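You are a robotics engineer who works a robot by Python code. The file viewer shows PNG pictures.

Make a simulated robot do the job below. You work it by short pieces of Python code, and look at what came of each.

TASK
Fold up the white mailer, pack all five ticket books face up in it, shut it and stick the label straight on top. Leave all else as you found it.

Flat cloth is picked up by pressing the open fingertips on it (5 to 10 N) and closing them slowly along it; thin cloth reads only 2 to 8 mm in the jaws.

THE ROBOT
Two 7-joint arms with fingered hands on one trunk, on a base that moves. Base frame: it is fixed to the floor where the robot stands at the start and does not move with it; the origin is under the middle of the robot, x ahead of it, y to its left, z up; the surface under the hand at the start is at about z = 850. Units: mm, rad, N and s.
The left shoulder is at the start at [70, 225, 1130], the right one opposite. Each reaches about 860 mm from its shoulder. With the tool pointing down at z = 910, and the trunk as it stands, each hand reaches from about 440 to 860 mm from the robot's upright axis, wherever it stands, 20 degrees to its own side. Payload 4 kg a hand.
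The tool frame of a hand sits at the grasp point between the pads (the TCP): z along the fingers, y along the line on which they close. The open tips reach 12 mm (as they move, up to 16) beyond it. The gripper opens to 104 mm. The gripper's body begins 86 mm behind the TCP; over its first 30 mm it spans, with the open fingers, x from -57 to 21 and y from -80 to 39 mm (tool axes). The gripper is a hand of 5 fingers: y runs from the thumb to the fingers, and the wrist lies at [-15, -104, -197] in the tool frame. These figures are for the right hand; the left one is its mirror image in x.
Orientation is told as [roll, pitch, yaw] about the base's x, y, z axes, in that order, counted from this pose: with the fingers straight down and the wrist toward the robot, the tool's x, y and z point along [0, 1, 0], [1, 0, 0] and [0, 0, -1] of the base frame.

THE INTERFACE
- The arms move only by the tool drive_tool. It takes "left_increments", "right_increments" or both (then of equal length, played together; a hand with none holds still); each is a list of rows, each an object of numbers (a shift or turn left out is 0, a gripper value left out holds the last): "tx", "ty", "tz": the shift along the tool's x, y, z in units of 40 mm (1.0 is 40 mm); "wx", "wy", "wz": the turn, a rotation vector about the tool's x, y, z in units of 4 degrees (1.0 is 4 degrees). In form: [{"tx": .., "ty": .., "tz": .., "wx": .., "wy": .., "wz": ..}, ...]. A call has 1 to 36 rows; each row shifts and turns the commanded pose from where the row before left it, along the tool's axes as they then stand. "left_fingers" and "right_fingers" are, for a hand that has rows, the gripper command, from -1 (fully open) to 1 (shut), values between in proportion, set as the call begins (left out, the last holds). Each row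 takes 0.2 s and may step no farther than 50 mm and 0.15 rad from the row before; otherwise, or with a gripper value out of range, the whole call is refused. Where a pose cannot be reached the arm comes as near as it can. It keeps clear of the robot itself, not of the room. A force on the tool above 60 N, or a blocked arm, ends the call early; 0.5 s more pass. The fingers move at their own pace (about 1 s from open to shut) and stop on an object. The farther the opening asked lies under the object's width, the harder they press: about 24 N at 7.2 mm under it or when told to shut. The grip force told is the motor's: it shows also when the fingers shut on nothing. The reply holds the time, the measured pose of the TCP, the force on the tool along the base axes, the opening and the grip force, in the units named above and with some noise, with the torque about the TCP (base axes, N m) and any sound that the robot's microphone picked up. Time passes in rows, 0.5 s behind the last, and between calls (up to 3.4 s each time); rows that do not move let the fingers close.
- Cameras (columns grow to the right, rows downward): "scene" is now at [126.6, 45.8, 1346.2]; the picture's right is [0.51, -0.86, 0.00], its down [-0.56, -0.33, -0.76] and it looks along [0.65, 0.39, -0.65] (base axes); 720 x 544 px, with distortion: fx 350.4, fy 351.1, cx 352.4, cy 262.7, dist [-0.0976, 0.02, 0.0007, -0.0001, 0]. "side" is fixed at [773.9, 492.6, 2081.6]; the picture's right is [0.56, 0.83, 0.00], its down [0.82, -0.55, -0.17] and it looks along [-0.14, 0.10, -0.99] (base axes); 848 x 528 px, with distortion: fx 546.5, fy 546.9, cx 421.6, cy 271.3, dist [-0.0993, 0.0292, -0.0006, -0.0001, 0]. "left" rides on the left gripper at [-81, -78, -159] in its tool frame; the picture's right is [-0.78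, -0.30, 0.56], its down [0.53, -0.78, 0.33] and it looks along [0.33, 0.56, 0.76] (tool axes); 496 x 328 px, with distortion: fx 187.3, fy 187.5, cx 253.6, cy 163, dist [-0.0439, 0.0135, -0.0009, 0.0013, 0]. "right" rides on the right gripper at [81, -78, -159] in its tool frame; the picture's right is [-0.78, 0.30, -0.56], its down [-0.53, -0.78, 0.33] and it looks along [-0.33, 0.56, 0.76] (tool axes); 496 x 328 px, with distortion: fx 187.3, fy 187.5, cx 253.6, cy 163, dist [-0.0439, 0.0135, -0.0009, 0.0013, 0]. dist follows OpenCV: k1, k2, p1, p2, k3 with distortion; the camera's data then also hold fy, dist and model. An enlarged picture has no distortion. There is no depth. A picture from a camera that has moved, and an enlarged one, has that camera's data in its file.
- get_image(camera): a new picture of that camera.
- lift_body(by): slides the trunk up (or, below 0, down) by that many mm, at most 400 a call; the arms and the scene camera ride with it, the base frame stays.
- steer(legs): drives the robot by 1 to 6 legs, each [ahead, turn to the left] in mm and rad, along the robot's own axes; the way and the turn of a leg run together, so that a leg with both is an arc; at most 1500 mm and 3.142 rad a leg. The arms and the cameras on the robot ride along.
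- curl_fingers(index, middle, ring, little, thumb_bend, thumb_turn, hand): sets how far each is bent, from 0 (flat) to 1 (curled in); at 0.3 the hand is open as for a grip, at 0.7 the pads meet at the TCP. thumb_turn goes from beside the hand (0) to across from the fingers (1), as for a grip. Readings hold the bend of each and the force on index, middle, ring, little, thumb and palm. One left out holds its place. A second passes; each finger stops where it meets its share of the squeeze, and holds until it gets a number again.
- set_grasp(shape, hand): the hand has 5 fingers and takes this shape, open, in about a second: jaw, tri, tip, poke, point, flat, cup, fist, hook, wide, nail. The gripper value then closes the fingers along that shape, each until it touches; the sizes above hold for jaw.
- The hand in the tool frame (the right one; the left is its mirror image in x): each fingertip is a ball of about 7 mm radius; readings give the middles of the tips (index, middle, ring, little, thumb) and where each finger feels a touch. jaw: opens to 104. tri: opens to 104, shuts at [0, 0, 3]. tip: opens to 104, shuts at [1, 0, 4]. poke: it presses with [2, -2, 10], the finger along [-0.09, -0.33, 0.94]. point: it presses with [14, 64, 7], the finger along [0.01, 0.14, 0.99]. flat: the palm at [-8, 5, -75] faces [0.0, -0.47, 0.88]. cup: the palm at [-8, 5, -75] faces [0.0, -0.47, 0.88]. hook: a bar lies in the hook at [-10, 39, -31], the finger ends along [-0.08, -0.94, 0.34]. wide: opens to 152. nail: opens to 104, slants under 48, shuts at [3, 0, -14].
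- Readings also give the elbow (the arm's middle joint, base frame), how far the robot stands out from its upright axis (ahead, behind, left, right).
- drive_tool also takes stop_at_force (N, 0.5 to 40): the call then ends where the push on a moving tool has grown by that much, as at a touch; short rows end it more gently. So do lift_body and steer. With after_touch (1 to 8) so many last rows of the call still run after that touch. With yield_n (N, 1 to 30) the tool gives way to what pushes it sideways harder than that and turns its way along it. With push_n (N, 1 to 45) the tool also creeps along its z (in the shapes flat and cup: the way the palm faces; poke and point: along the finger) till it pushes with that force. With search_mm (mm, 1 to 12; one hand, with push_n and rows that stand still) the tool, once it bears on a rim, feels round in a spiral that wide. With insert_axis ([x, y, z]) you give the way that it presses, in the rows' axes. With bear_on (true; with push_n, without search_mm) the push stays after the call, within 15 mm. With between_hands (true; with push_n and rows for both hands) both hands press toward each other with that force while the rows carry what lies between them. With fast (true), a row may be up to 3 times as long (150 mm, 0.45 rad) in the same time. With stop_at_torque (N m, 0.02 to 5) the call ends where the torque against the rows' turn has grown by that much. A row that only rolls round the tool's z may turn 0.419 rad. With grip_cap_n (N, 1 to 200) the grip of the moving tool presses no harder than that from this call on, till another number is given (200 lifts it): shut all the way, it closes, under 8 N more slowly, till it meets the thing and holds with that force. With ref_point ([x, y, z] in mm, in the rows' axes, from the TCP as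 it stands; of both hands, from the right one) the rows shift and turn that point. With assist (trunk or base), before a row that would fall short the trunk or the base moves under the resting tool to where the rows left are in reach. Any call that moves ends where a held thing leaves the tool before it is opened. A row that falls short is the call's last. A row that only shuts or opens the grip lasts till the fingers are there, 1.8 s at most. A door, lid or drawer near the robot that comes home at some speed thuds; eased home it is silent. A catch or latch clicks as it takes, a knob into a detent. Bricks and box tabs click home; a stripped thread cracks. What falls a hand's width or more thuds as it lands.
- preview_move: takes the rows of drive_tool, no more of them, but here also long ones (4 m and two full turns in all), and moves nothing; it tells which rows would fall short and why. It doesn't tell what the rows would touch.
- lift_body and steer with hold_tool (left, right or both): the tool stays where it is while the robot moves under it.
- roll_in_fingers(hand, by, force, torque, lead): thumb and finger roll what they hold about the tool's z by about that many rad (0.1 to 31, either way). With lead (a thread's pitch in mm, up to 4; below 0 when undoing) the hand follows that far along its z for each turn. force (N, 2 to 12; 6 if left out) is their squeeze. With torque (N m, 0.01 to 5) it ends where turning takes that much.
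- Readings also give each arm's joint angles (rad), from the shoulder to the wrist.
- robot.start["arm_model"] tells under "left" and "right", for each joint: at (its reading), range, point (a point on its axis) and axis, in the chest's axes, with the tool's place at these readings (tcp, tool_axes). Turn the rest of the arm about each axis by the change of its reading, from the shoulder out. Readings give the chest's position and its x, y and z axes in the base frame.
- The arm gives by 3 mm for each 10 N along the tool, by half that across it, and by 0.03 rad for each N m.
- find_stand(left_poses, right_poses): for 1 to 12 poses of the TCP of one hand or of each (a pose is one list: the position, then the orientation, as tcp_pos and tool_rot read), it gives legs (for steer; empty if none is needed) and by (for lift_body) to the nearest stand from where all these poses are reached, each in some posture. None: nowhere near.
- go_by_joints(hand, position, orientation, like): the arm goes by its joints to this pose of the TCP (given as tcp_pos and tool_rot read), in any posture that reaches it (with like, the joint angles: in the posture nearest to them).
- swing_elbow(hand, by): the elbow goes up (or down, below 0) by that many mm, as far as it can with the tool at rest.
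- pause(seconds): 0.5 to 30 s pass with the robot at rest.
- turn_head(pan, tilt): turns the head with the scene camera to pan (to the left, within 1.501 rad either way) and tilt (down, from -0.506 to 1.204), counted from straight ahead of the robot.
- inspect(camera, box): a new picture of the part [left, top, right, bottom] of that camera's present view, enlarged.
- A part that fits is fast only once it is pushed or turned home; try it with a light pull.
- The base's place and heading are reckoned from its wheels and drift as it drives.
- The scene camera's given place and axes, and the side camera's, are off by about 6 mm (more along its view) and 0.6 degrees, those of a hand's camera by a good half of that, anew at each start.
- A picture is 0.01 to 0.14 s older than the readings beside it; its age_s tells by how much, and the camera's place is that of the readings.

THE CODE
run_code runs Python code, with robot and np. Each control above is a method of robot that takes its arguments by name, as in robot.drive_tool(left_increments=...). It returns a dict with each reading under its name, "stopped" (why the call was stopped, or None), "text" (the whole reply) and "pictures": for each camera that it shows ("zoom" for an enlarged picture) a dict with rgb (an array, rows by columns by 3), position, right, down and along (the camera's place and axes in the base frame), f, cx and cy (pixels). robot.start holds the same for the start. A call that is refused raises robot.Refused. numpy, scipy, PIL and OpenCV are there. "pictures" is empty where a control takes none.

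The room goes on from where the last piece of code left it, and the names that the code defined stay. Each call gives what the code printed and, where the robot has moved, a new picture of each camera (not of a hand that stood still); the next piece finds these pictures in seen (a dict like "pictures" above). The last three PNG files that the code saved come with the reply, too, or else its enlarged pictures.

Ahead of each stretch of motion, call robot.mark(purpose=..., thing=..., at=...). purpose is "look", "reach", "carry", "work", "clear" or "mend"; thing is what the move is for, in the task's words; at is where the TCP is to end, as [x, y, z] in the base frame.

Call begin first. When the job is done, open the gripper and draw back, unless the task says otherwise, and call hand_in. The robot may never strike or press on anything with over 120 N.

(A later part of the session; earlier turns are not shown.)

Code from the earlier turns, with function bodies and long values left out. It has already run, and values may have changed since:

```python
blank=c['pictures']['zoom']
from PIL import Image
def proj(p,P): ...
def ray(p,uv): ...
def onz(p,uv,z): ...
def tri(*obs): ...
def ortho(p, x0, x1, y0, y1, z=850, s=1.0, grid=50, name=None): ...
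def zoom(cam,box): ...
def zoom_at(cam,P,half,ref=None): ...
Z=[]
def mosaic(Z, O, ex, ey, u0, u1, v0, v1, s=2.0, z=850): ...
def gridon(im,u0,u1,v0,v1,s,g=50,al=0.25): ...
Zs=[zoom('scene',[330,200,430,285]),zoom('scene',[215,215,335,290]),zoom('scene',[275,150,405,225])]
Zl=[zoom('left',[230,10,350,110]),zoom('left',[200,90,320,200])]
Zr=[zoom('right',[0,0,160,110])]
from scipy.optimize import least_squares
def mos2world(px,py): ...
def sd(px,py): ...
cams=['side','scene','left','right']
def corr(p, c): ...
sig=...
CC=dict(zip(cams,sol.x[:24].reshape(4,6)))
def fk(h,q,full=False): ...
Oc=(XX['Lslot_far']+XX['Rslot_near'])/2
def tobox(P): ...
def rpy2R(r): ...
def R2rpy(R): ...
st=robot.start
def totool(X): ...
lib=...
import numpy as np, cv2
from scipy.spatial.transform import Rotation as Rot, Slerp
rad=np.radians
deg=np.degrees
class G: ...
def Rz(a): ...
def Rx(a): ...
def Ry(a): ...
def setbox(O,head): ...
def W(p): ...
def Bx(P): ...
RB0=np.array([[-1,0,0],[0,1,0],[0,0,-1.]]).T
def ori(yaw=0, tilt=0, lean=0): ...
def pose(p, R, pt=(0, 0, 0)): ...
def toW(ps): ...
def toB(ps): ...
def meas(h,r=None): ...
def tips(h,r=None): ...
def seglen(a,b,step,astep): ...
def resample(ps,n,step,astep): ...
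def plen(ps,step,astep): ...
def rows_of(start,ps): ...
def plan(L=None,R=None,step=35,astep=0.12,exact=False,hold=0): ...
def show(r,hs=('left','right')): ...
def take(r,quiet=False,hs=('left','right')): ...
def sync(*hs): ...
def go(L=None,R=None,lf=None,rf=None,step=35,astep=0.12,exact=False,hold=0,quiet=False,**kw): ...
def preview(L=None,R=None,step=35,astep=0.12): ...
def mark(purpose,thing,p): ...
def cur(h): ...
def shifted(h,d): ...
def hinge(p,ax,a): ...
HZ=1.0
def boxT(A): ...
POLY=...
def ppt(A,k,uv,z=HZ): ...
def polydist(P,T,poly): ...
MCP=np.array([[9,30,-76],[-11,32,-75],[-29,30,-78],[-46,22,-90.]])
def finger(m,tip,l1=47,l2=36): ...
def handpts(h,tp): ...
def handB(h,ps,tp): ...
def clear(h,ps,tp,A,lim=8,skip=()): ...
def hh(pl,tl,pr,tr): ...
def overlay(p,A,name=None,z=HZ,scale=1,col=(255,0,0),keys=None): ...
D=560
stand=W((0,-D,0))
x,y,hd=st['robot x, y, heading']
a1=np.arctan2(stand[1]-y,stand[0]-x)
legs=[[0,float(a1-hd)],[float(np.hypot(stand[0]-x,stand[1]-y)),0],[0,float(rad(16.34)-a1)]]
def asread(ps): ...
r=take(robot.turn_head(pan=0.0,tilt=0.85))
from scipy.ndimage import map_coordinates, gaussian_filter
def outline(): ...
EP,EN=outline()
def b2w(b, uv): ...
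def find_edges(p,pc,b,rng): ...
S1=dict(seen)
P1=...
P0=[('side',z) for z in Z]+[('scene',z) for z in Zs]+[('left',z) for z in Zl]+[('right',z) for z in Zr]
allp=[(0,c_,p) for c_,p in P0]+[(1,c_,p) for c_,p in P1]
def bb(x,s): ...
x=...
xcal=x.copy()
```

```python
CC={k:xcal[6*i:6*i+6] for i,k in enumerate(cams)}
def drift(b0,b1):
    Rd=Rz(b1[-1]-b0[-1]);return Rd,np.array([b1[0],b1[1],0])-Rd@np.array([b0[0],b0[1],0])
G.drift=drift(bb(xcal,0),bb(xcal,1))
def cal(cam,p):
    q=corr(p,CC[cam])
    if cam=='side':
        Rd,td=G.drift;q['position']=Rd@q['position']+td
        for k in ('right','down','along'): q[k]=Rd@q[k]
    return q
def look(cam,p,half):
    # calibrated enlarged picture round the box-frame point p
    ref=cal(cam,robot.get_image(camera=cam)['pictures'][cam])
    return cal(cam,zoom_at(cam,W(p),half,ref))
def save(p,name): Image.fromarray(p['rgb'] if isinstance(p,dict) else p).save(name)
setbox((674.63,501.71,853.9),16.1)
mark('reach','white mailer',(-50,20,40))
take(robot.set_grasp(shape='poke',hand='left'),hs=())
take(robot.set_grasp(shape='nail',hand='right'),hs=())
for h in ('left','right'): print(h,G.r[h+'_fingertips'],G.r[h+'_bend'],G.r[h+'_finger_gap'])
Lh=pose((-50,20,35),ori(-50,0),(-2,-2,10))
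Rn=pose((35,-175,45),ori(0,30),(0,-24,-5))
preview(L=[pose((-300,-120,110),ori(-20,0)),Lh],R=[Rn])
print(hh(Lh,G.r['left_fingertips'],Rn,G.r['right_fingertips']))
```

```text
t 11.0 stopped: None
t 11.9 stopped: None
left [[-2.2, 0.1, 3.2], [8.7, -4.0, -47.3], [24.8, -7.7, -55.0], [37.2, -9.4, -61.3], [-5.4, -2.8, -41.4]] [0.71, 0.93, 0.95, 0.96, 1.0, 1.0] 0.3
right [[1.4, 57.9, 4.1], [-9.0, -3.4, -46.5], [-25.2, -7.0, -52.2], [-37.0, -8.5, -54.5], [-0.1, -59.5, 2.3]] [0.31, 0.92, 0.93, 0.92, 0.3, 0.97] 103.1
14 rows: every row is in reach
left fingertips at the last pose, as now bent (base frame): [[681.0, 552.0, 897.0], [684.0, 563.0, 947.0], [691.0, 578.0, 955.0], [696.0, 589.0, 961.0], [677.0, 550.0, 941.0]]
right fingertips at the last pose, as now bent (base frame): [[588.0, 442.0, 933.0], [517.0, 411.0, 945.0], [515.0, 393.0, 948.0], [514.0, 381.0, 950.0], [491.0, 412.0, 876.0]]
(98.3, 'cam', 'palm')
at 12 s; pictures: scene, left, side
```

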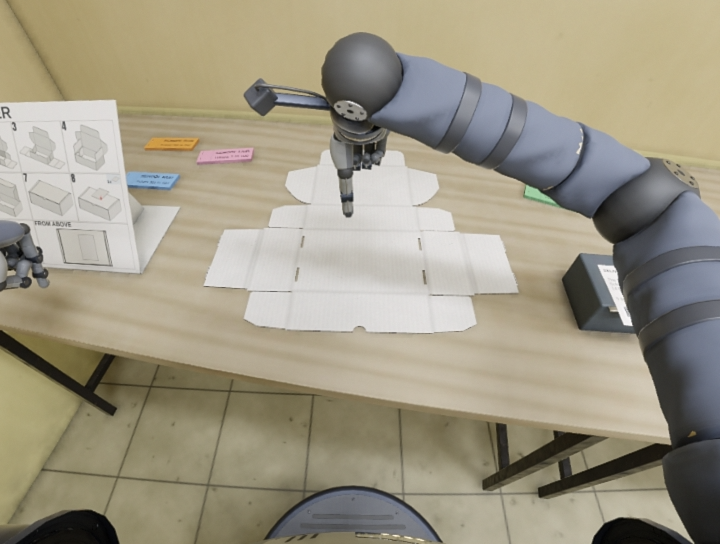

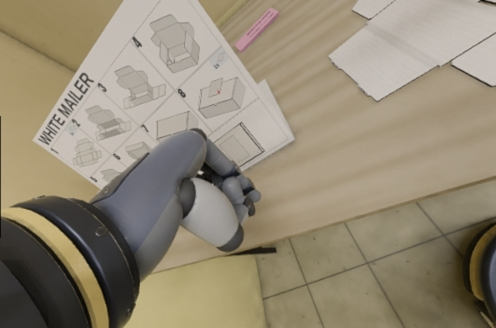

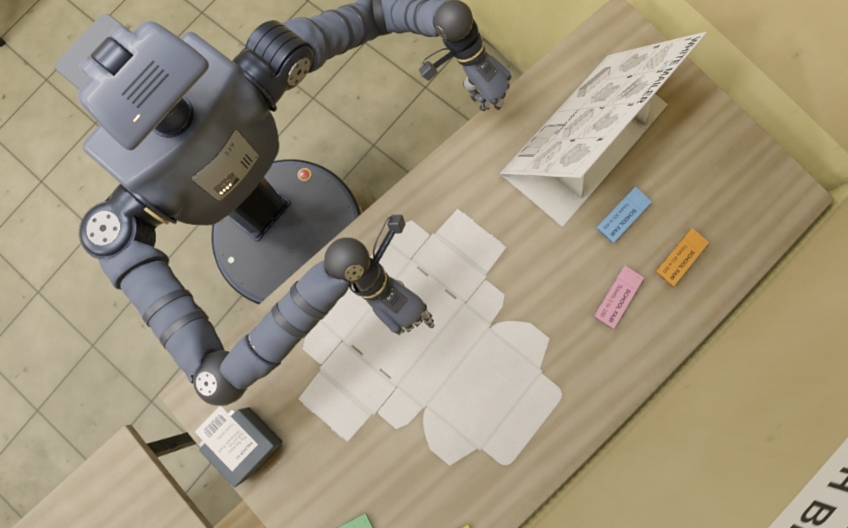

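```python
def check(L=None,R=None,A={},tl=None,tr=None,lim=8,skip=(),step=20,astep=0.08):
    pl=plan(L,R,step,astep);n=len(next(iter(pl.values())))
    tp={'left':tl if tl is not None else G.r['left_fingertips'],'right':tr if tr is not None else G.r['right_fingertips']}
    worst={};best=(1e9,)
    for i in range(n):
        ps={h:toB(pl[h][i]) if h in pl else cur(h) for h in ('left','right')}
        best=min(best,hh(ps['left'],tp['left'],ps['right'],tp['right'])+(i,))
        for h in pl:
            for k,v in clear(h,ps[h],tp[h],A,lim,skip).items():
                if v<worst.get((h,)+k,(1e9,))[0]: worst[(h,)+k]=(v,i)
    print(n,'hands',best,sorted(worst.items(),key=lambda kv:kv[1])[:8])
Lp=[pose((-300,-120,110),ori(-20,0)),pose((-90,0,50),ori(-45,0),(-2,-2,10)),pose((-50,20,14),ori(-50,0),(-2,-2,10))]
Rp=[pose((35,-172,30),ori(0,30),(0,-24,-5))]
check(Lp,Rp)
mark('reach','white mailer',Rp[-1][0])
go(Lp,Rp,rf=0.23)
print(G.r['right_fingertips'],G.r['right_bend'],tips('right'),tips('left')[0])
```

```text
24 hands (66.9, 'cam', 'cam', 14) [(('right', 'thumbT', 'table'), (-1.1, 23))]
t 15.2 stopped: None
left joints allow a turn about the tool's z of: [1.92, -1.396] |right joints allow a turn about the tool's z of: [5.236, -0.349]
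left tcp [-47.02  23.12  25.3 ] F [-0.1   0.03  0.2 ] ff [0.0, 0.1, 0.1, 0.1, 0.0, 0.0] gap 0.3 err [2.73 0.3  1.3 ]
right tcp [  32.95 -148.39   38.1 ] F [0.4 0.3 0. ] ff [0.1, 0.1, 0.0, 0.0, 0.1, 0.0] gap 41.0 err [-2.05  0.33  0.43]
[[0.2, 26.8, -14.6], [-8.5, -2.9, -46.7], [-25.8, -7.0, -56.2], [-35.9, -7.8, -61.2], [1.0, -27.9, -14.9]] [0.64, 0.93, 0.95, 0.96, 0.42, 1.0] [[  32.7  -132.49   64.15]
 [  41.67 -174.21   77.07]
 [  59.04 -182.41   83.21]
 [  69.16 -185.55   87.12]
 [  32.14 -180.01   37.04]] [-45.54  21.48  22.1 ]
at 15 s; pictures: scene, right, left, side
```

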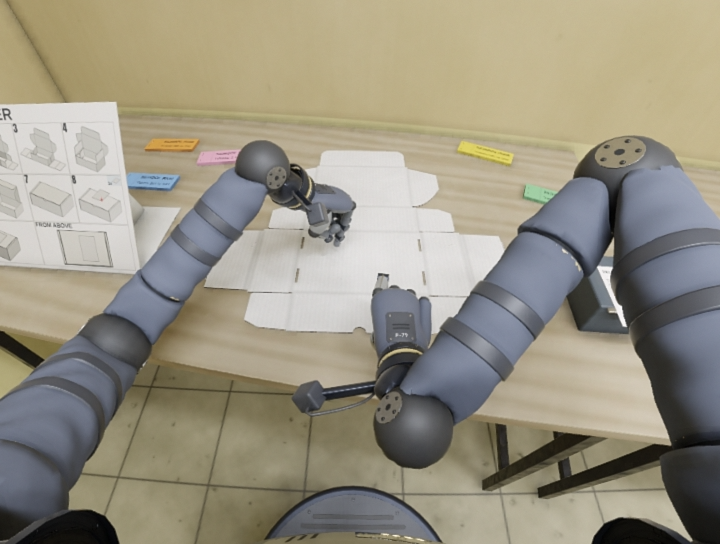

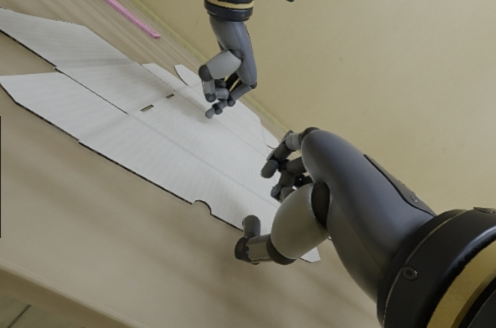

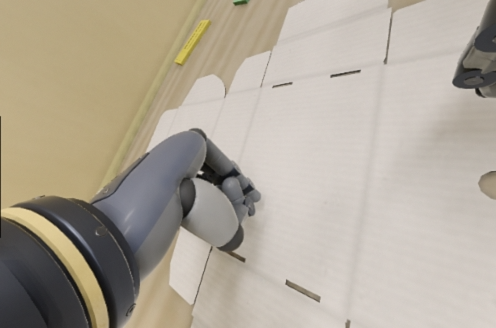

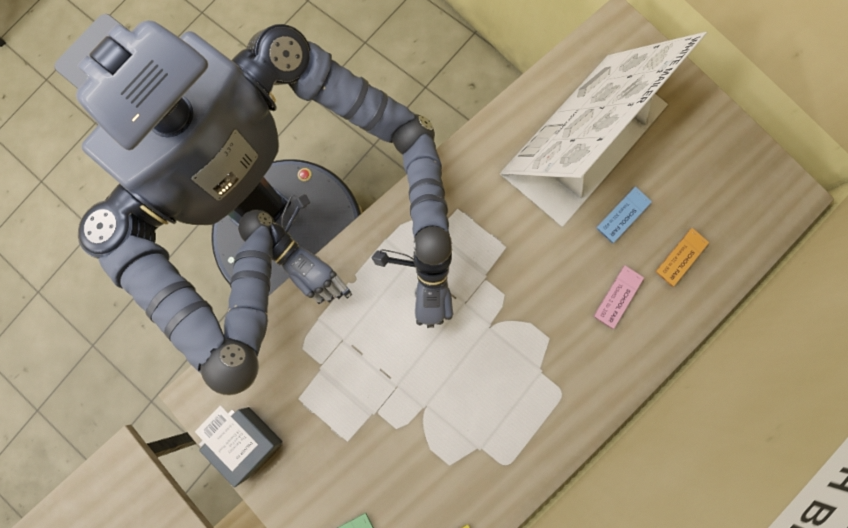

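```python
mark('work','white mailer',(-47,23,12))
r=go(L=[shifted('left',(0,0,-22))],step=4,stop_at_force=4)
print(tips('left')[0])
t1=look('right',tips('right')[4],45)
save(t1,'a.png')
t2=look('left',tips('right')[4],45)
save(t2,'b.png')
```

```text
t 17.0 stopped: stopped in row 6 (left hand): the force on the tool changed by as much as was asked; the commanded pose now lies on the row's line, as far along as the tool got
left joints allow a turn about the tool's z of: [1.92, -1.571] |stopped in row 6 (left hand): the force on the tool changed by as much as was asked; the commanded pose now lies on the row's line, as far along as the tool got
left tcp [-47.58  21.92  10.1 ] F [-0.44 -0.08  1.5 ] ff [1.3, 0.1, 0.0, 0.0, 0.1, 0.0] gap 0.3 err [ 2.18 -0.89  8.1 ]
[-46.07  20.3    6.91]
at 17 s; pictures: scene, left, side, a.png, b.png
```

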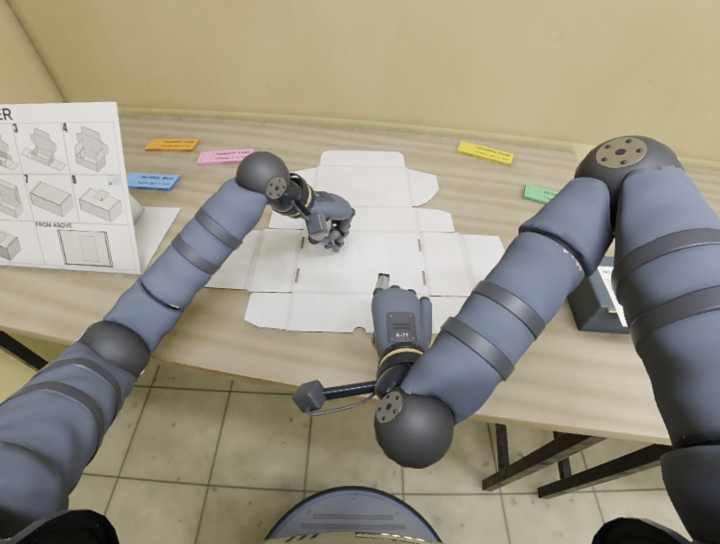

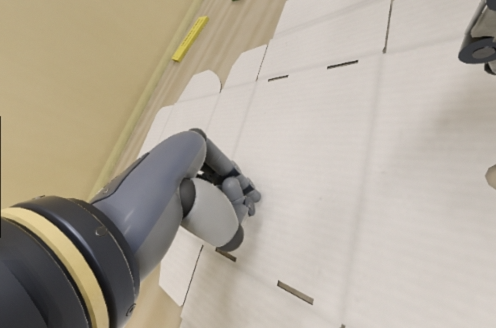

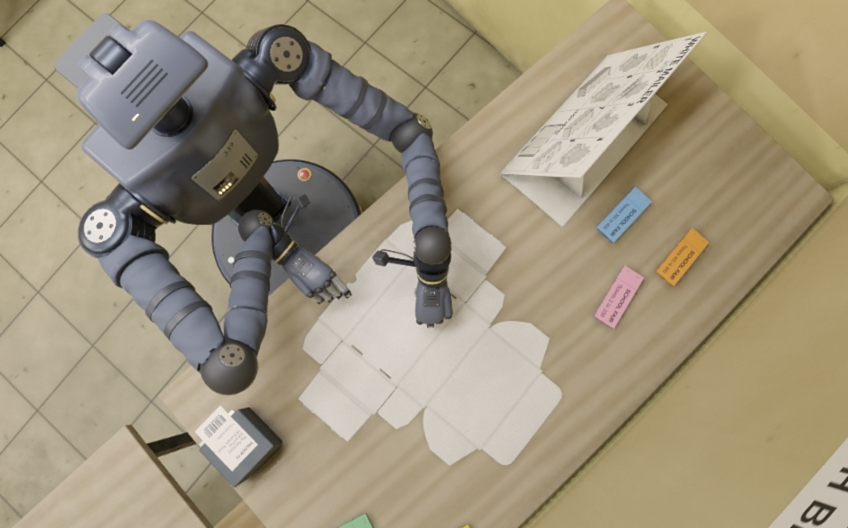

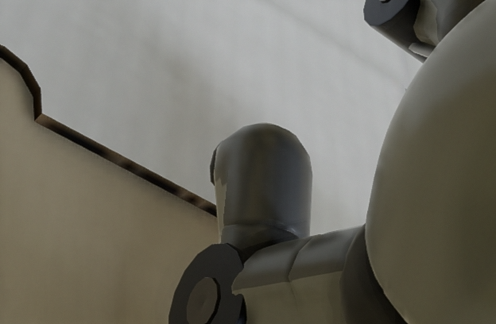

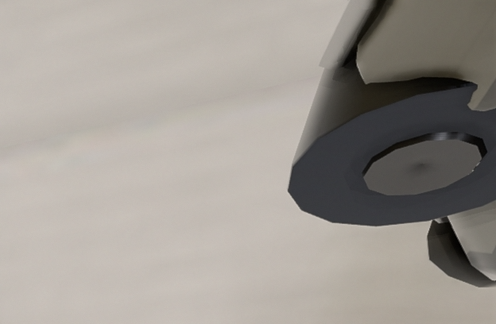

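```python
def ontoolplane(h,p,uv,xp):
    P,Rm=meas(h);o=(np.asarray(p['position'])-P)@Rm;d=ray(p,uv)@Rm;return o+d*((xp-o[0])/d[:,0])[:,None]
print(ontoolplane('right',t1,[(203,300)],9),ontoolplane('right',t1,[(264,170),(262,123)],1),ontoolplane('right',t1,[(212,150),(212,182)],5))
print(proj(t1,W(tips('right')[4])))
t3=cal('right',zoom('right',[215,195,335,280]));save(t3,'a.png')
t4=cal('right',zoom('right',[235,115,335,205]));save(t4,'b.png')
print(G.r['right_joint angles'],G.r['right_elbow'],G.r['left_joint angles'])
```

```text
[[  9.   -52.31 -28.59]] [[  1.   -29.71 -19.71]
 [  1.   -21.14 -14.39]] [[  5.   -27.02  -8.26]
 [  5.   -32.8  -12.01]]
[251.08 161.67]
[1.665, 0.173, -2.187, 2.445, -2.796, 2.0, -0.782] [597.8, 212.6, 1150.5] [0.845, 0.339, -0.723, 1.62, 0.887, -1.386, -0.082]
at 17 s; pictures: a.png, b.png
```

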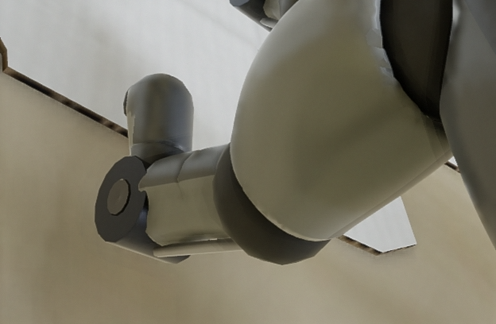

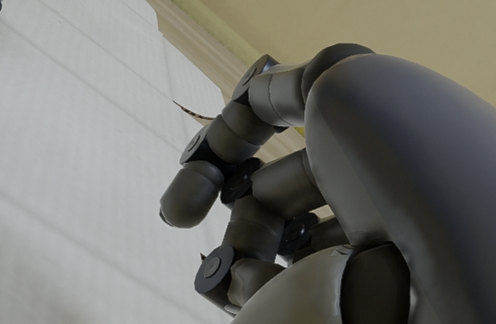

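```python
setbox((674.63,501.71,851.9),16.1)
TH=np.array(G.r['right_fingertips'][4])
Rp=[pose((35,-168,16),ori(0,6),TH)]
preview(R=Rp)
mark('work','white mailer',cur('left')[0])
r=go(L=[cur('left')],hold=5,push_n=14,bear_on=True)
print(tips('left')[0],G.r['left_bend'])
```

```text
4 rows: every row is in reach
right fingertips at the last pose, as now bent (base frame): [[575.0, 436.0, 873.0], [546.0, 418.0, 903.0], [546.0, 401.0, 912.0], [548.0, 390.0, 917.0], [523.0, 421.0, 869.0]]
t 18.6 stopped: None
left joints allow a turn about the tool's z of: [1.92, -1.571]
left tcp [-48.72  21.94  11.  ] F [ 2.05  2.43 14.7 ] ff [13.6, 0.0, 0.0, 0.1, 0.0, 0.0] gap 0.3 err [-1.14  0.02 -1.1 ]
[-47.17  20.36   7.8 ] [0.71, 0.93, 0.95, 0.96, 1.0, 1.0]
at 19 s; pictures: scene, side
```

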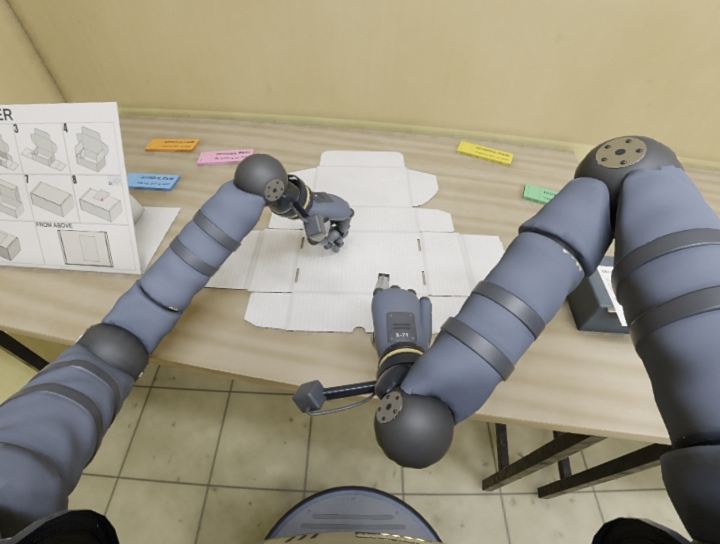

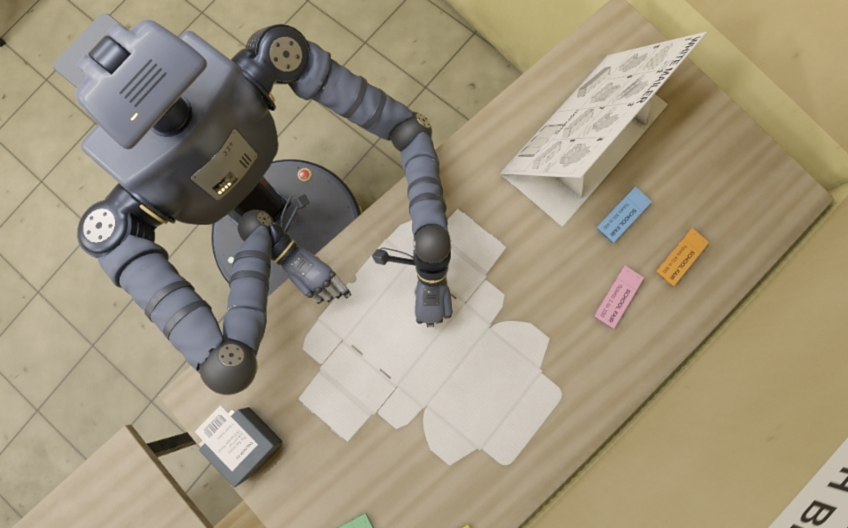

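```python
sync('right')
mark('reach','white mailer',Rp[-1][0])
go(R=Rp,step=20)
print(tips('right')[[0,4]])
r=go(R=[shifted('right',(0,0,-12))],step=2,stop_at_force=2.5)
print(tips('right')[[0,4]],G.r['right_fingertips'][4])
print([l for l in r['text'].split('\n') if 'touch' in l])
t3=cal('right',zoom('right',[210,195,300,260]));save(t3,'a.png')
```

```text
t 20.5 stopped: None
right joints allow a turn about the tool's z of: [4.712, -1.396]
right tcp [  35.41 -137.34    5.  ] F [-1.09 -0.52 -0.1 ] ff [0.0, 0.1, 0.0, 0.1, 0.0, 0.1] gap 41.0 err [-0.59  1.36  0.9 ]
[[  35.14 -112.25   22.38]
 [  34.5  -166.67   16.84]]
t 22.5 stopped: stopped in row 6 (right hand): the force on the tool changed by as much as was asked; the commanded pose now lies on the row's line, as far along as the tool got
right joints allow a turn about the tool's z of: [4.887, -1.396] |stopped in row 6 (right hand): the force on the tool changed by as much as was asked; the commanded pose now lies on the row's line, as far along as the tool got
right tcp [  37.8  -137.71   -6.1 ] F [0.25 0.14 0.1 ] ff [0.1, 0.0, 0.0, 0.0, 0.0, 0.0] gap 41.0 err [1.8  0.98 1.8 ]
[[  37.5  -112.63   11.28]
 [  36.26 -166.7     5.27]] [1.6, -27.6, -14.4]
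['left_touch: [[-5.0, 4.2, 10.9], -, -, -, -]']
at 22 s; pictures: scene, right, side, a.png
```

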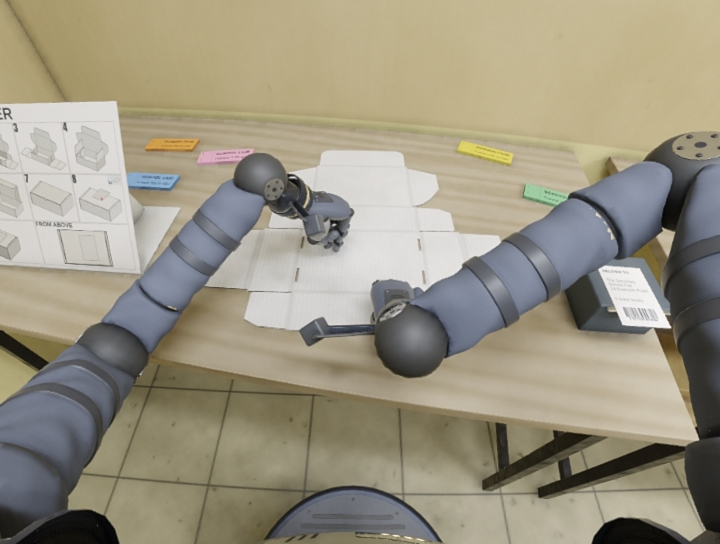

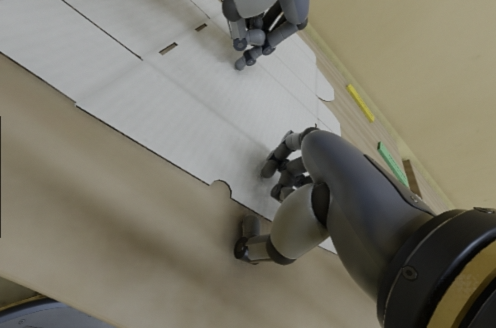

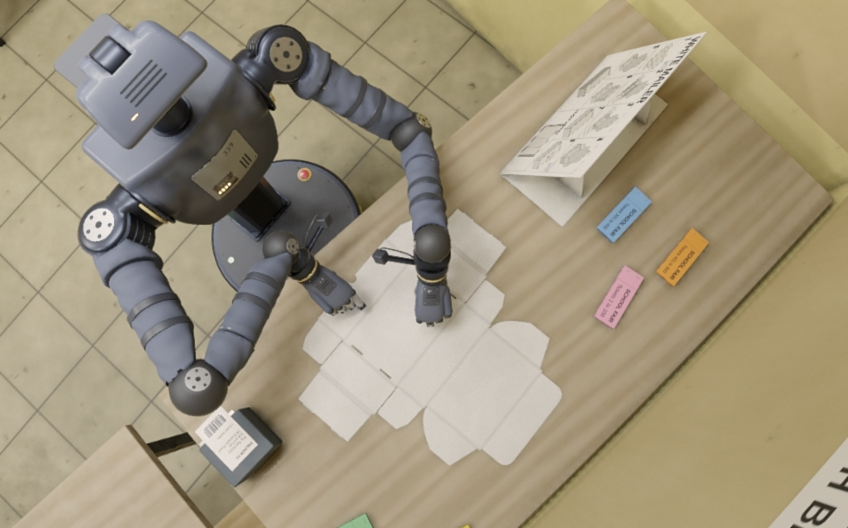

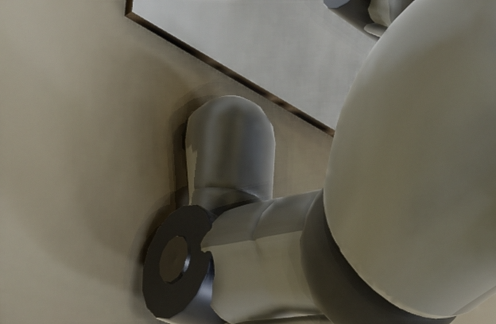

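```python
def touch(h): return [l for l in G.r['text'].split('\n') if l.startswith(h+'_touch')]
mark('work','white mailer',shifted('right',(0,14,0))[0])
p,Rm=cur('right')
r=go(R=[(p,Rm),(p,Rm)]+[(p+[0,k*1.5,0],Rm) for k in range(1,9)],exact=True,push_n=3,hold=1)
print(tips('right')[[0,4]],G.r['right_fingertips'][4],touch('right'))
t3=cal('right',zoom('right',[210,195,300,260]));save(t3,'a.png')
```

```text
t 25.2 stopped: None
right joints allow a turn about the tool's z of: [4.887, -1.396]
right tcp [  36.15 -128.29   -5.2 ] F [ 0.82 -5.44  1.9 ] ff [0.1, 0.0, 0.0, 0.1, 6.4, 0.0] gap 41.0 err [-1.65 -2.57  0.9 ]
[[  35.82 -103.13   12.08]
 [  34.68 -157.8     7.02]] [1.5, -28.1, -15.2] ['right_touch: [-, -, -, -, [-1.7, -26.5, -7.7]]']
at 25 s; pictures: scene, right, side, a.png
```

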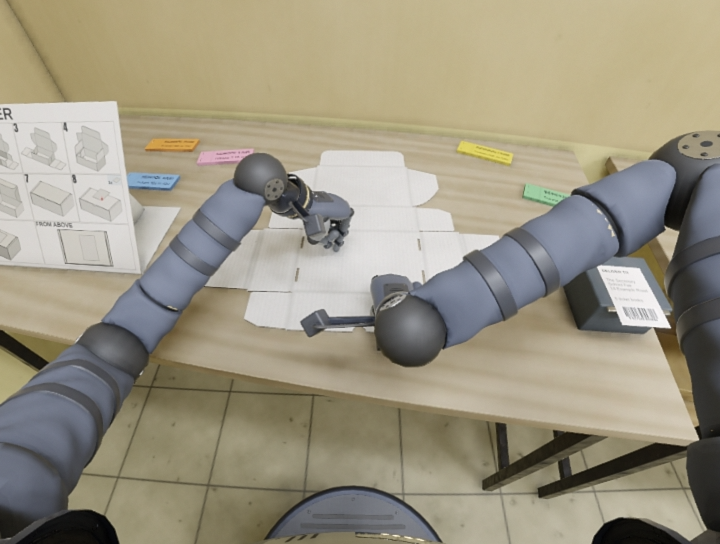

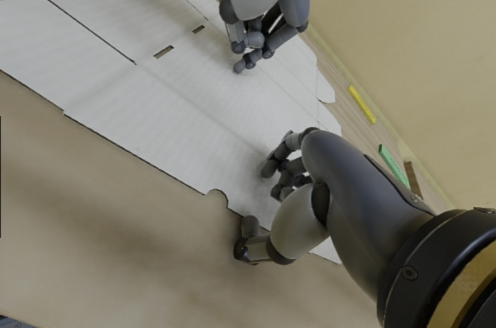

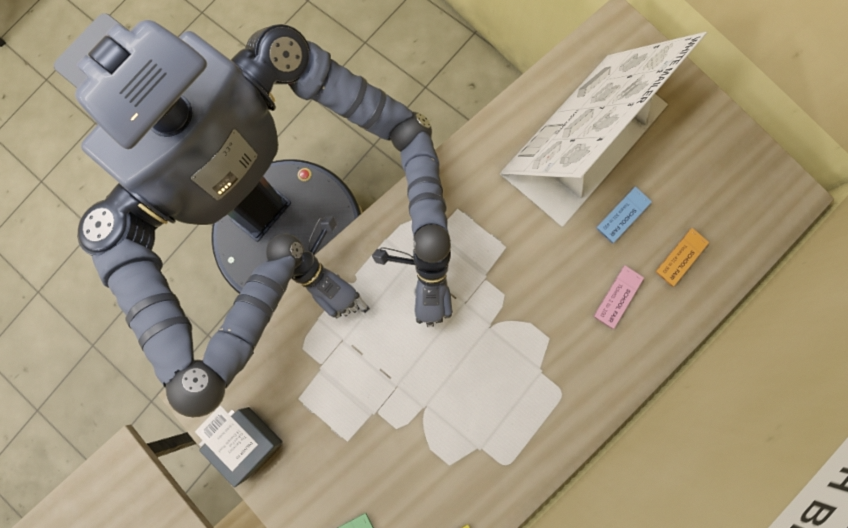

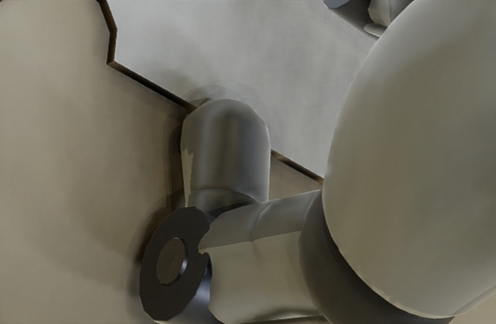

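```python
def arc(ps,p0,ax,angs,frac=1.0,pt=None):
    # turn the pose (or only its point pt, the hand turning by frac) about the axis ax through p0
    out=[];p0=np.array(p0,float);pt=np.zeros(3) if pt is None else np.array(pt,float);q=ps[0]+ps[1]@pt
    for a in angs:
        Ra=Rot.from_rotvec(np.array(ax,float)*rad(a)).as_matrix();Rf=Rot.from_rotvec(np.array(ax,float)*rad(a*frac)).as_matrix()
        out.append(pose(p0+Ra@(q-p0),Rf@ps[1],pt))
    return out
ps0=cur('right')
check(R=arc(ps0,(0,-77,0),(-1,0,0),range(5,51,5)),lim=-20)
Rp=arc(ps0,(0,-77,0),(-1,0,0),[1,2,4,6,8,10])
mark('work','white mailer',Rp[-1][0])
r=go(R=Rp,exact=True,hold=2)
print(tips('right')[[0,4]],G.r['right_fingertips'][4],touch('right'))
t3=cal('right',zoom('right',[180,160,320,260]));save(t3,'a.png')
```

```text
11 hands (-11.8, 'cam', 'cam', 7) []
t 27.2 stopped: None
right joints allow a turn about the tool's z of: [4.887, -1.047]
right tcp [  36.53 -125.9     2.3 ] F [ 0.19  0.67 -0.7 ] ff [0.0, 0.0, 0.0, 0.0, 0.0, 0.0] gap 41.0 err [ 0.38  2.51 -1.48]
[[  36.23  -98.18   15.07]
 [  35.06 -153.48   20.09]] [1.6, -28.7, -15.9] []
at 27 s; pictures: scene, right, left, side, a.png
```

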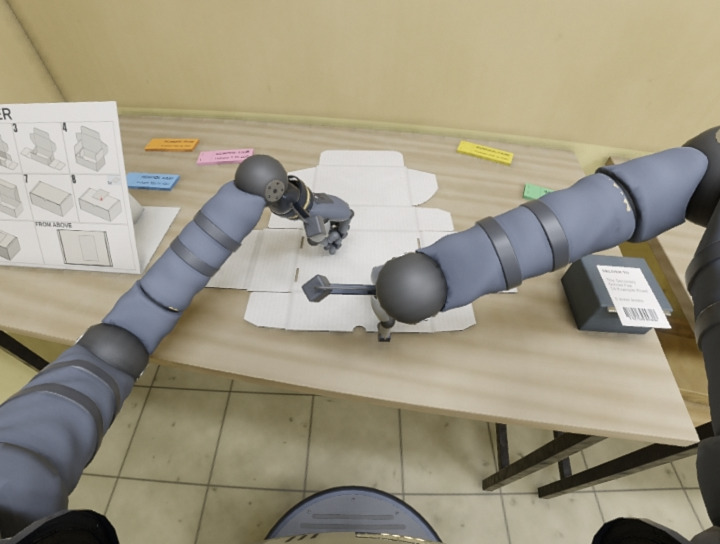

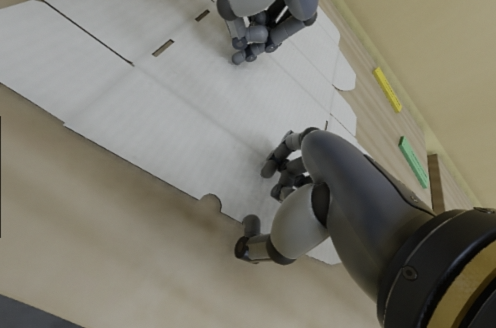

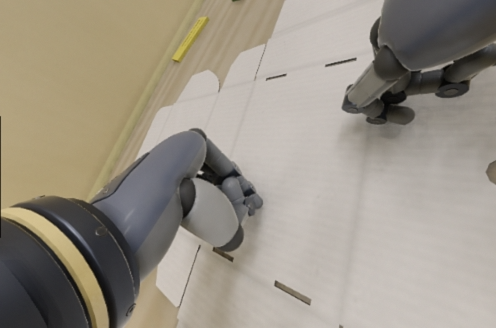

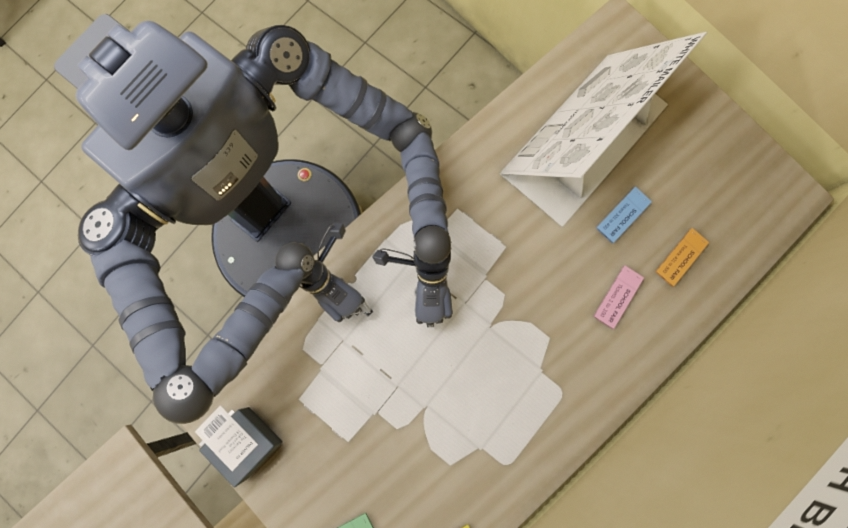

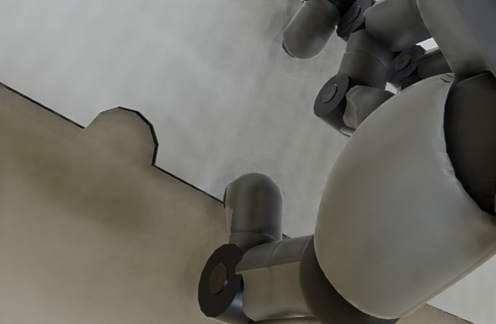

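```python
s1=look('scene',(-60,-130,0),70);overlay(s1,{},'a.png',z=2)
s2=cal('right',zoom('right',[20,90,260,250]));overlay(s2,{},'b.png',z=2,scale=2)
print(G.r['left_ft_force'],G.r['left_finger forces'])
for l in G.log[-4:]: print(l['text'][-300:])
```

```text
[4.1, -3.2, 13.2] [12.3, 0.1, 0.1, 0.0, 0.0, 0.1]
, -1.396]
trunk travel left (down, up): [-628.0, 312.0]
robot x, y, heading: [139.7, 347.8, 0.293]
stands out: [641.0, 270.0, 401.0, 398.0]
chest position: [138.9, 347.0, 1130.8]
chest axes: [[0.9562, 0.2927, 0.0013], [-0.2927, 0.9562, 0.0003], [-0.0011, -0.0006, 1.0]]
head pan, tilt: [0.002, 0.852]
, 347.0, 1130.8]
chest axes: [[0.9562, 0.2927, 0.0013], [-0.2927, 0.9562, 0.0003], [-0.0012, -0.0006, 1.0]]
head pan, tilt: [0.002, 0.852]
stopped in row 6 (right hand): the force on the tool changed by as much as was asked; the commanded pose now lies on the row's line, as far along as the tool got
7, -1.396]
trunk travel left (down, up): [-627.0, 313.0]
robot x, y, heading: [139.7, 347.8, 0.293]
stands out: [641.0, 270.0, 401.0, 398.0]
chest position: [138.5, 346.6, 1130.7]
chest axes: [[0.9562, 0.2926, 0.0018], [-0.2926, 0.9562, 0.0005], [-0.0016, -0.001, 1.0]]
head pan, tilt: [0.002, 0.852]
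7, -1.047]
trunk travel left (down, up): [-627.0, 313.0]
robot x, y, heading: [139.7, 347.8, 0.293]
stands out: [641.0, 270.0, 401.0, 412.0]
chest position: [138.7, 346.5, 1131.6]
chest axes: [[0.9562, 0.2926, 0.0008], [-0.2926, 0.9562, 0.0008], [-0.0005, -0.001, 1.0]]
head pan, tilt: [0.002, 0.852]
at 27 s; pictures: a.png, b.png
```

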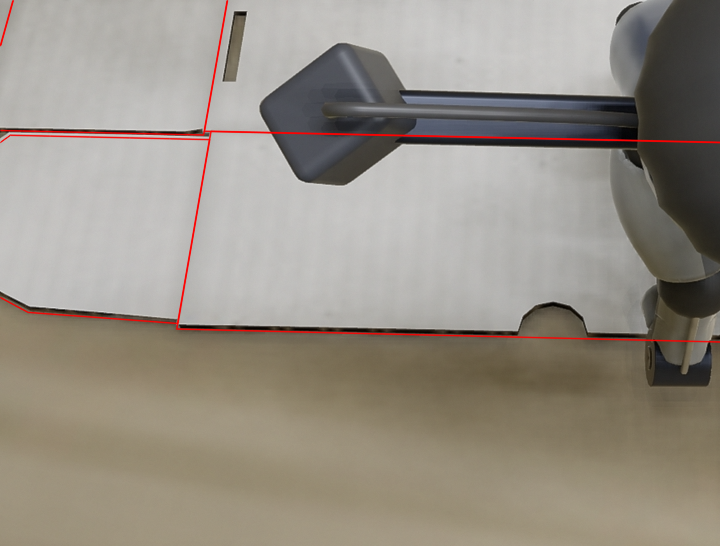

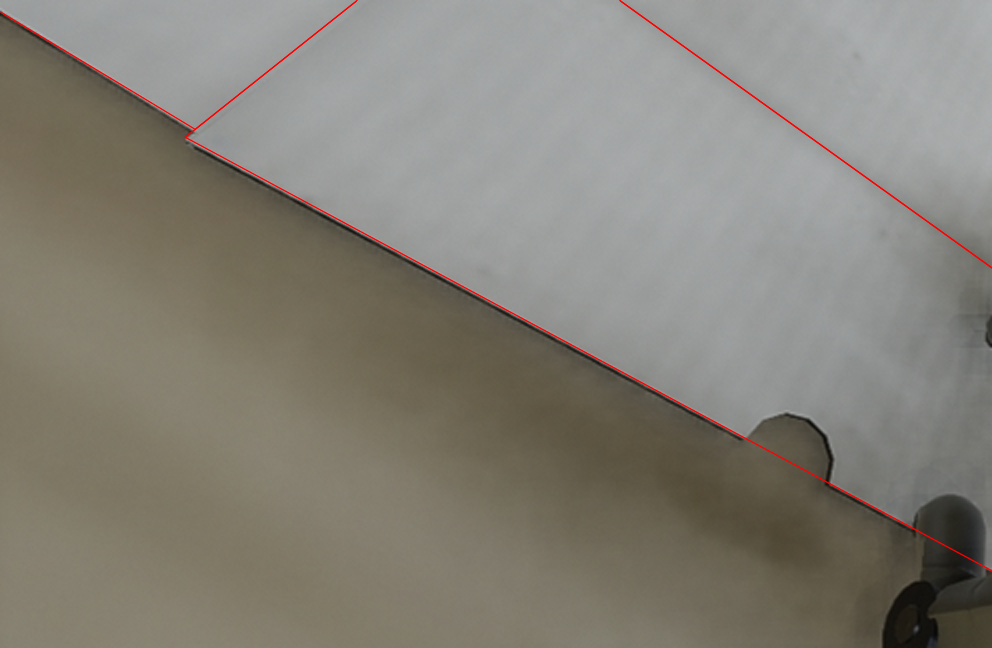

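```python
s1=look('scene',(150,-85,0),30)
u,v=proj(cal('scene',seen['scene']),W((250,-73,0)));print(u,v)
s1=look('scene',(-240,-73,0),60)
g=s1['rgb'][...,0].astype(float)
for uu in (-270,-250,-230,-215):
    zs=np.arange(6,-6,-0.25);uv=proj(s1,W(np.c_[np.full_like(zs,uu),np.full_like(zs,-73.5),zs]))
    print(uu,np.round(map_coordinates(g,uv.T[::-1],order=1)).astype(int))
save(s1,'a.png')
s3=cal('left',zoom('left',[335,70,425,135]));save(cv2.resize(np.clip(s3['rgb']*1.8,0,255).astype(np.uint8),None,fx=2,fy=2,interpolation=cv2.INTER_CUBIC),'b.png')
s4=cal('right',zoom('right',[235,135,317,190]));save(cv2.resize(np.clip(s4['rgb']*2.0,0,255).astype(np.uint8),None,fx=2,fy=2,interpolation=cv2.INTER_CUBIC),'c.png')
```

```text
500.9505947114263 294.6459099458014
-270 [140 122  91  60  49  39  34  30  27  25  31  36  47  59  65  70  72  72  73  75  77  80  82  83  85  86  88  88  89  90  92  92  93  95  96  97  98  99 100
 101 102 103 103 103 103 104 105 105]
-250 [149 152 156 152 149 127 100  78  59  51  48  45  44  43  42  46  56  66  80  88  88  87  86  85  85  85  86  86  87  88  89  90  91  91  92  94  96  98  99
 100 101 102 102 102 103 103 104 105]
-230 [161 161 161 161 163 165 169 173 157 124  93  64  45  36  29  23  19  17  20  33  47  66  83  89  94  93  91  92  94  96  98  98  99 100 101 103 104 106 107
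 107 108 109 110 111 111 112 113 115]
-215 [174 173 173 173 173 173 173 174 174 175 177 181 169 147 117  79  53  41  31  26  26  34  47  67  86  95 102 103 103 104 105 107 110 112 114 114 115 116 116
 117 118 119 120 120 120 120 121 122]
at 27 s; pictures: a.png, b.png, c.png
```

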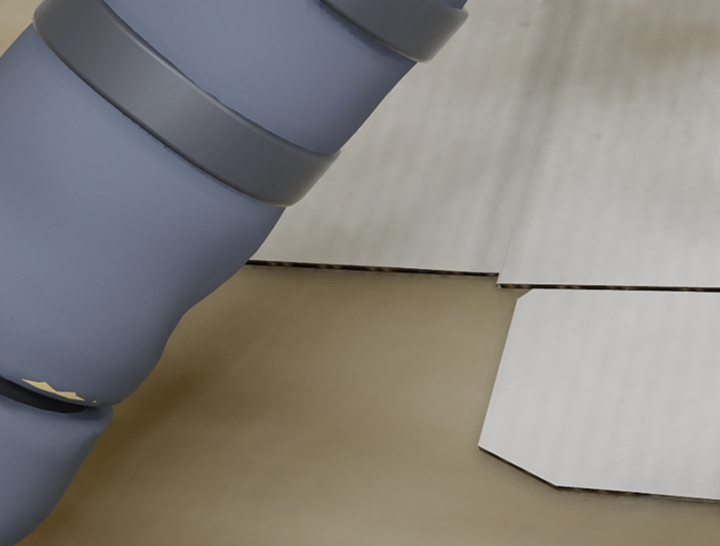

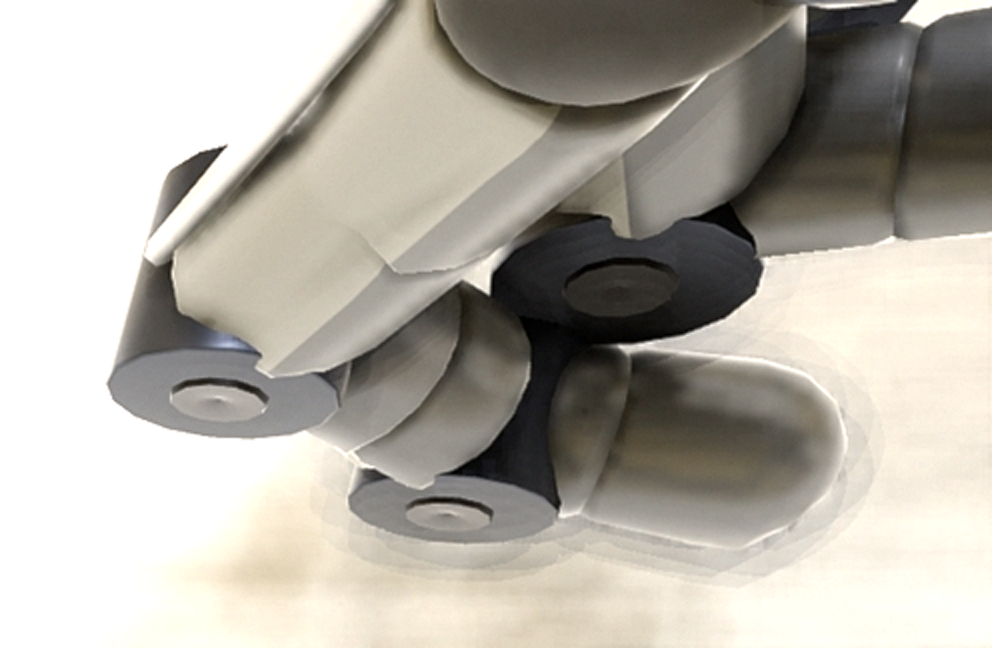

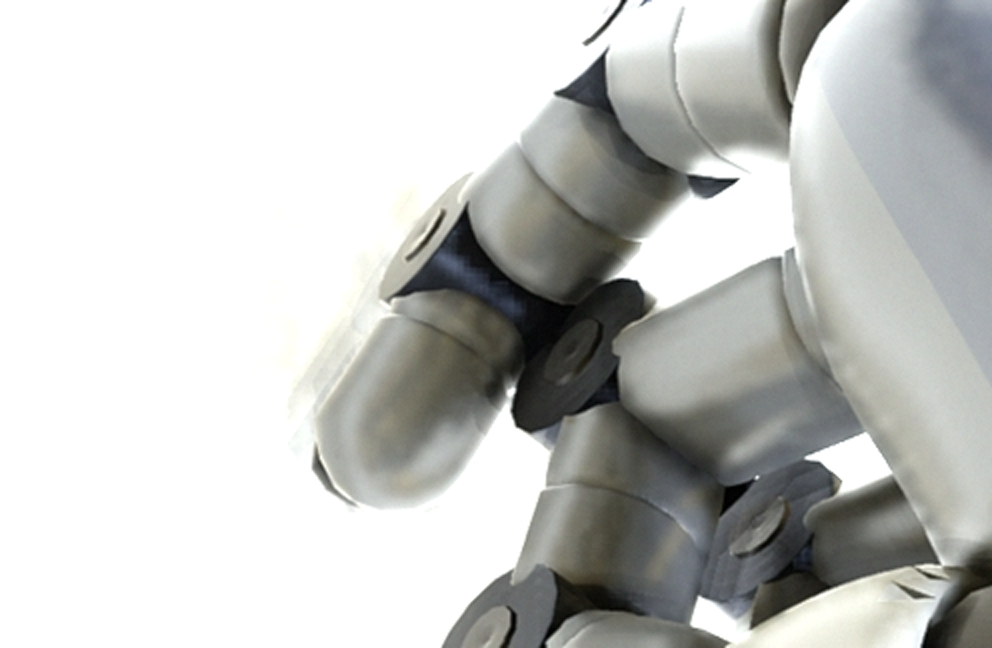

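```python
mark('work','white mailer',cur('left')[0])
r=go(L=[cur('left')],hold=3,push_n=22,bear_on=True)
sync('right')
TH=np.array([0,-59.5,2.3])
Rp=[pose((35,-166,16),ori(0,7),TH)]
mark('mend','white mailer',Rp[-1][0])
go(R=[shifted('right',(0,10,12))]+Rp,rf=-1,step=8,astep=0.04)
print(tips('right')[[0,4]],G.r['right_fingertips'][4])
sync('right')
r=go(R=[shifted('right',(0,0,-14))],step=2,stop_at_force=2.5)
print(tips('right')[[0,4]],G.r['right_fingertips'][4])
p,Rm=cur('right')
r=go(R=[(p,Rm),(p,Rm)]+[(p+[0,k*1.5,0],Rm) for k in range(1,5)],exact=True,push_n=3,hold=2)
print(tips('right')[[0,4]],G.r['right_fingertips'][4],touch('right'))
t3=cal('right',zoom('right',[190,225,280,290]));save(t3,'a.png')
```

```text
t 28.2 stopped: None
left joints allow a turn about the tool's z of: [1.92, -1.571]
left tcp [-49.35  21.91   8.5 ] F [ 5.38  4.59 20.5 ] ff [20.5, 0.1, 0.0, 0.0, 0.1, 0.0] gap 0.3 err [-0.63 -0.03 -2.5 ]
t 30.1 stopped: None
right joints allow a turn about the tool's z of: [4.887, -1.222]
right tcp [  36.4  -107.96   26.5 ] F [0.44 0.08 0.3 ] ff [0.1, 0.1, 0.0, 0.1, 0.1, 0.0] gap 94.8 err [ 1.4  -0.73  0.97]
[[  36.4   -53.58   29.13]
 [  36.68 -166.38   17.34]] [-0.4, -59.1, 2.1]
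t 32.4 stopped: stopped in row 7 (right hand): the force on the tool changed by as much as was asked; the commanded pose now lies on the row's line, as far along as the tool got
right joints allow a turn about the tool's z of: [4.887, -1.222] |stopped in row 7 (right hand): the force on the tool changed by as much as was asked; the commanded pose now lies on the row's line, as far along as the tool got
right tcp [  34.38 -106.65   12.6 ] F [0.74 1.14 2.3 ] ff [0.0, 0.0, 0.1, 0.1, 1.8, 0.0] gap 94.8 err [-2.02  1.31  0.1 ]
[[  34.48  -52.27   15.17]
 [  34.04 -166.2     3.57]] [0.1, -60.2, 1.9]
t 34.6 stopped: None
right joints allow a turn about the tool's z of: [4.887, -1.222]
right tcp [  36.05 -101.61   13.6 ] F [ 0.76 -1.68  4.8 ] ff [0.1, 0.0, 0.1, 0.0, 4.3, 0.1] gap 91.4 err [ 1.66 -0.96  1.  ]
[[  36.09  -47.22   15.96]
 [  36.07 -157.93    6.19]] [-0.2, -56.8, 0.9] ['right_touch: [-, -, -, -, [4.0, -63.7, 8.0]]']
at 35 s; pictures: scene, right, side, a.png
```

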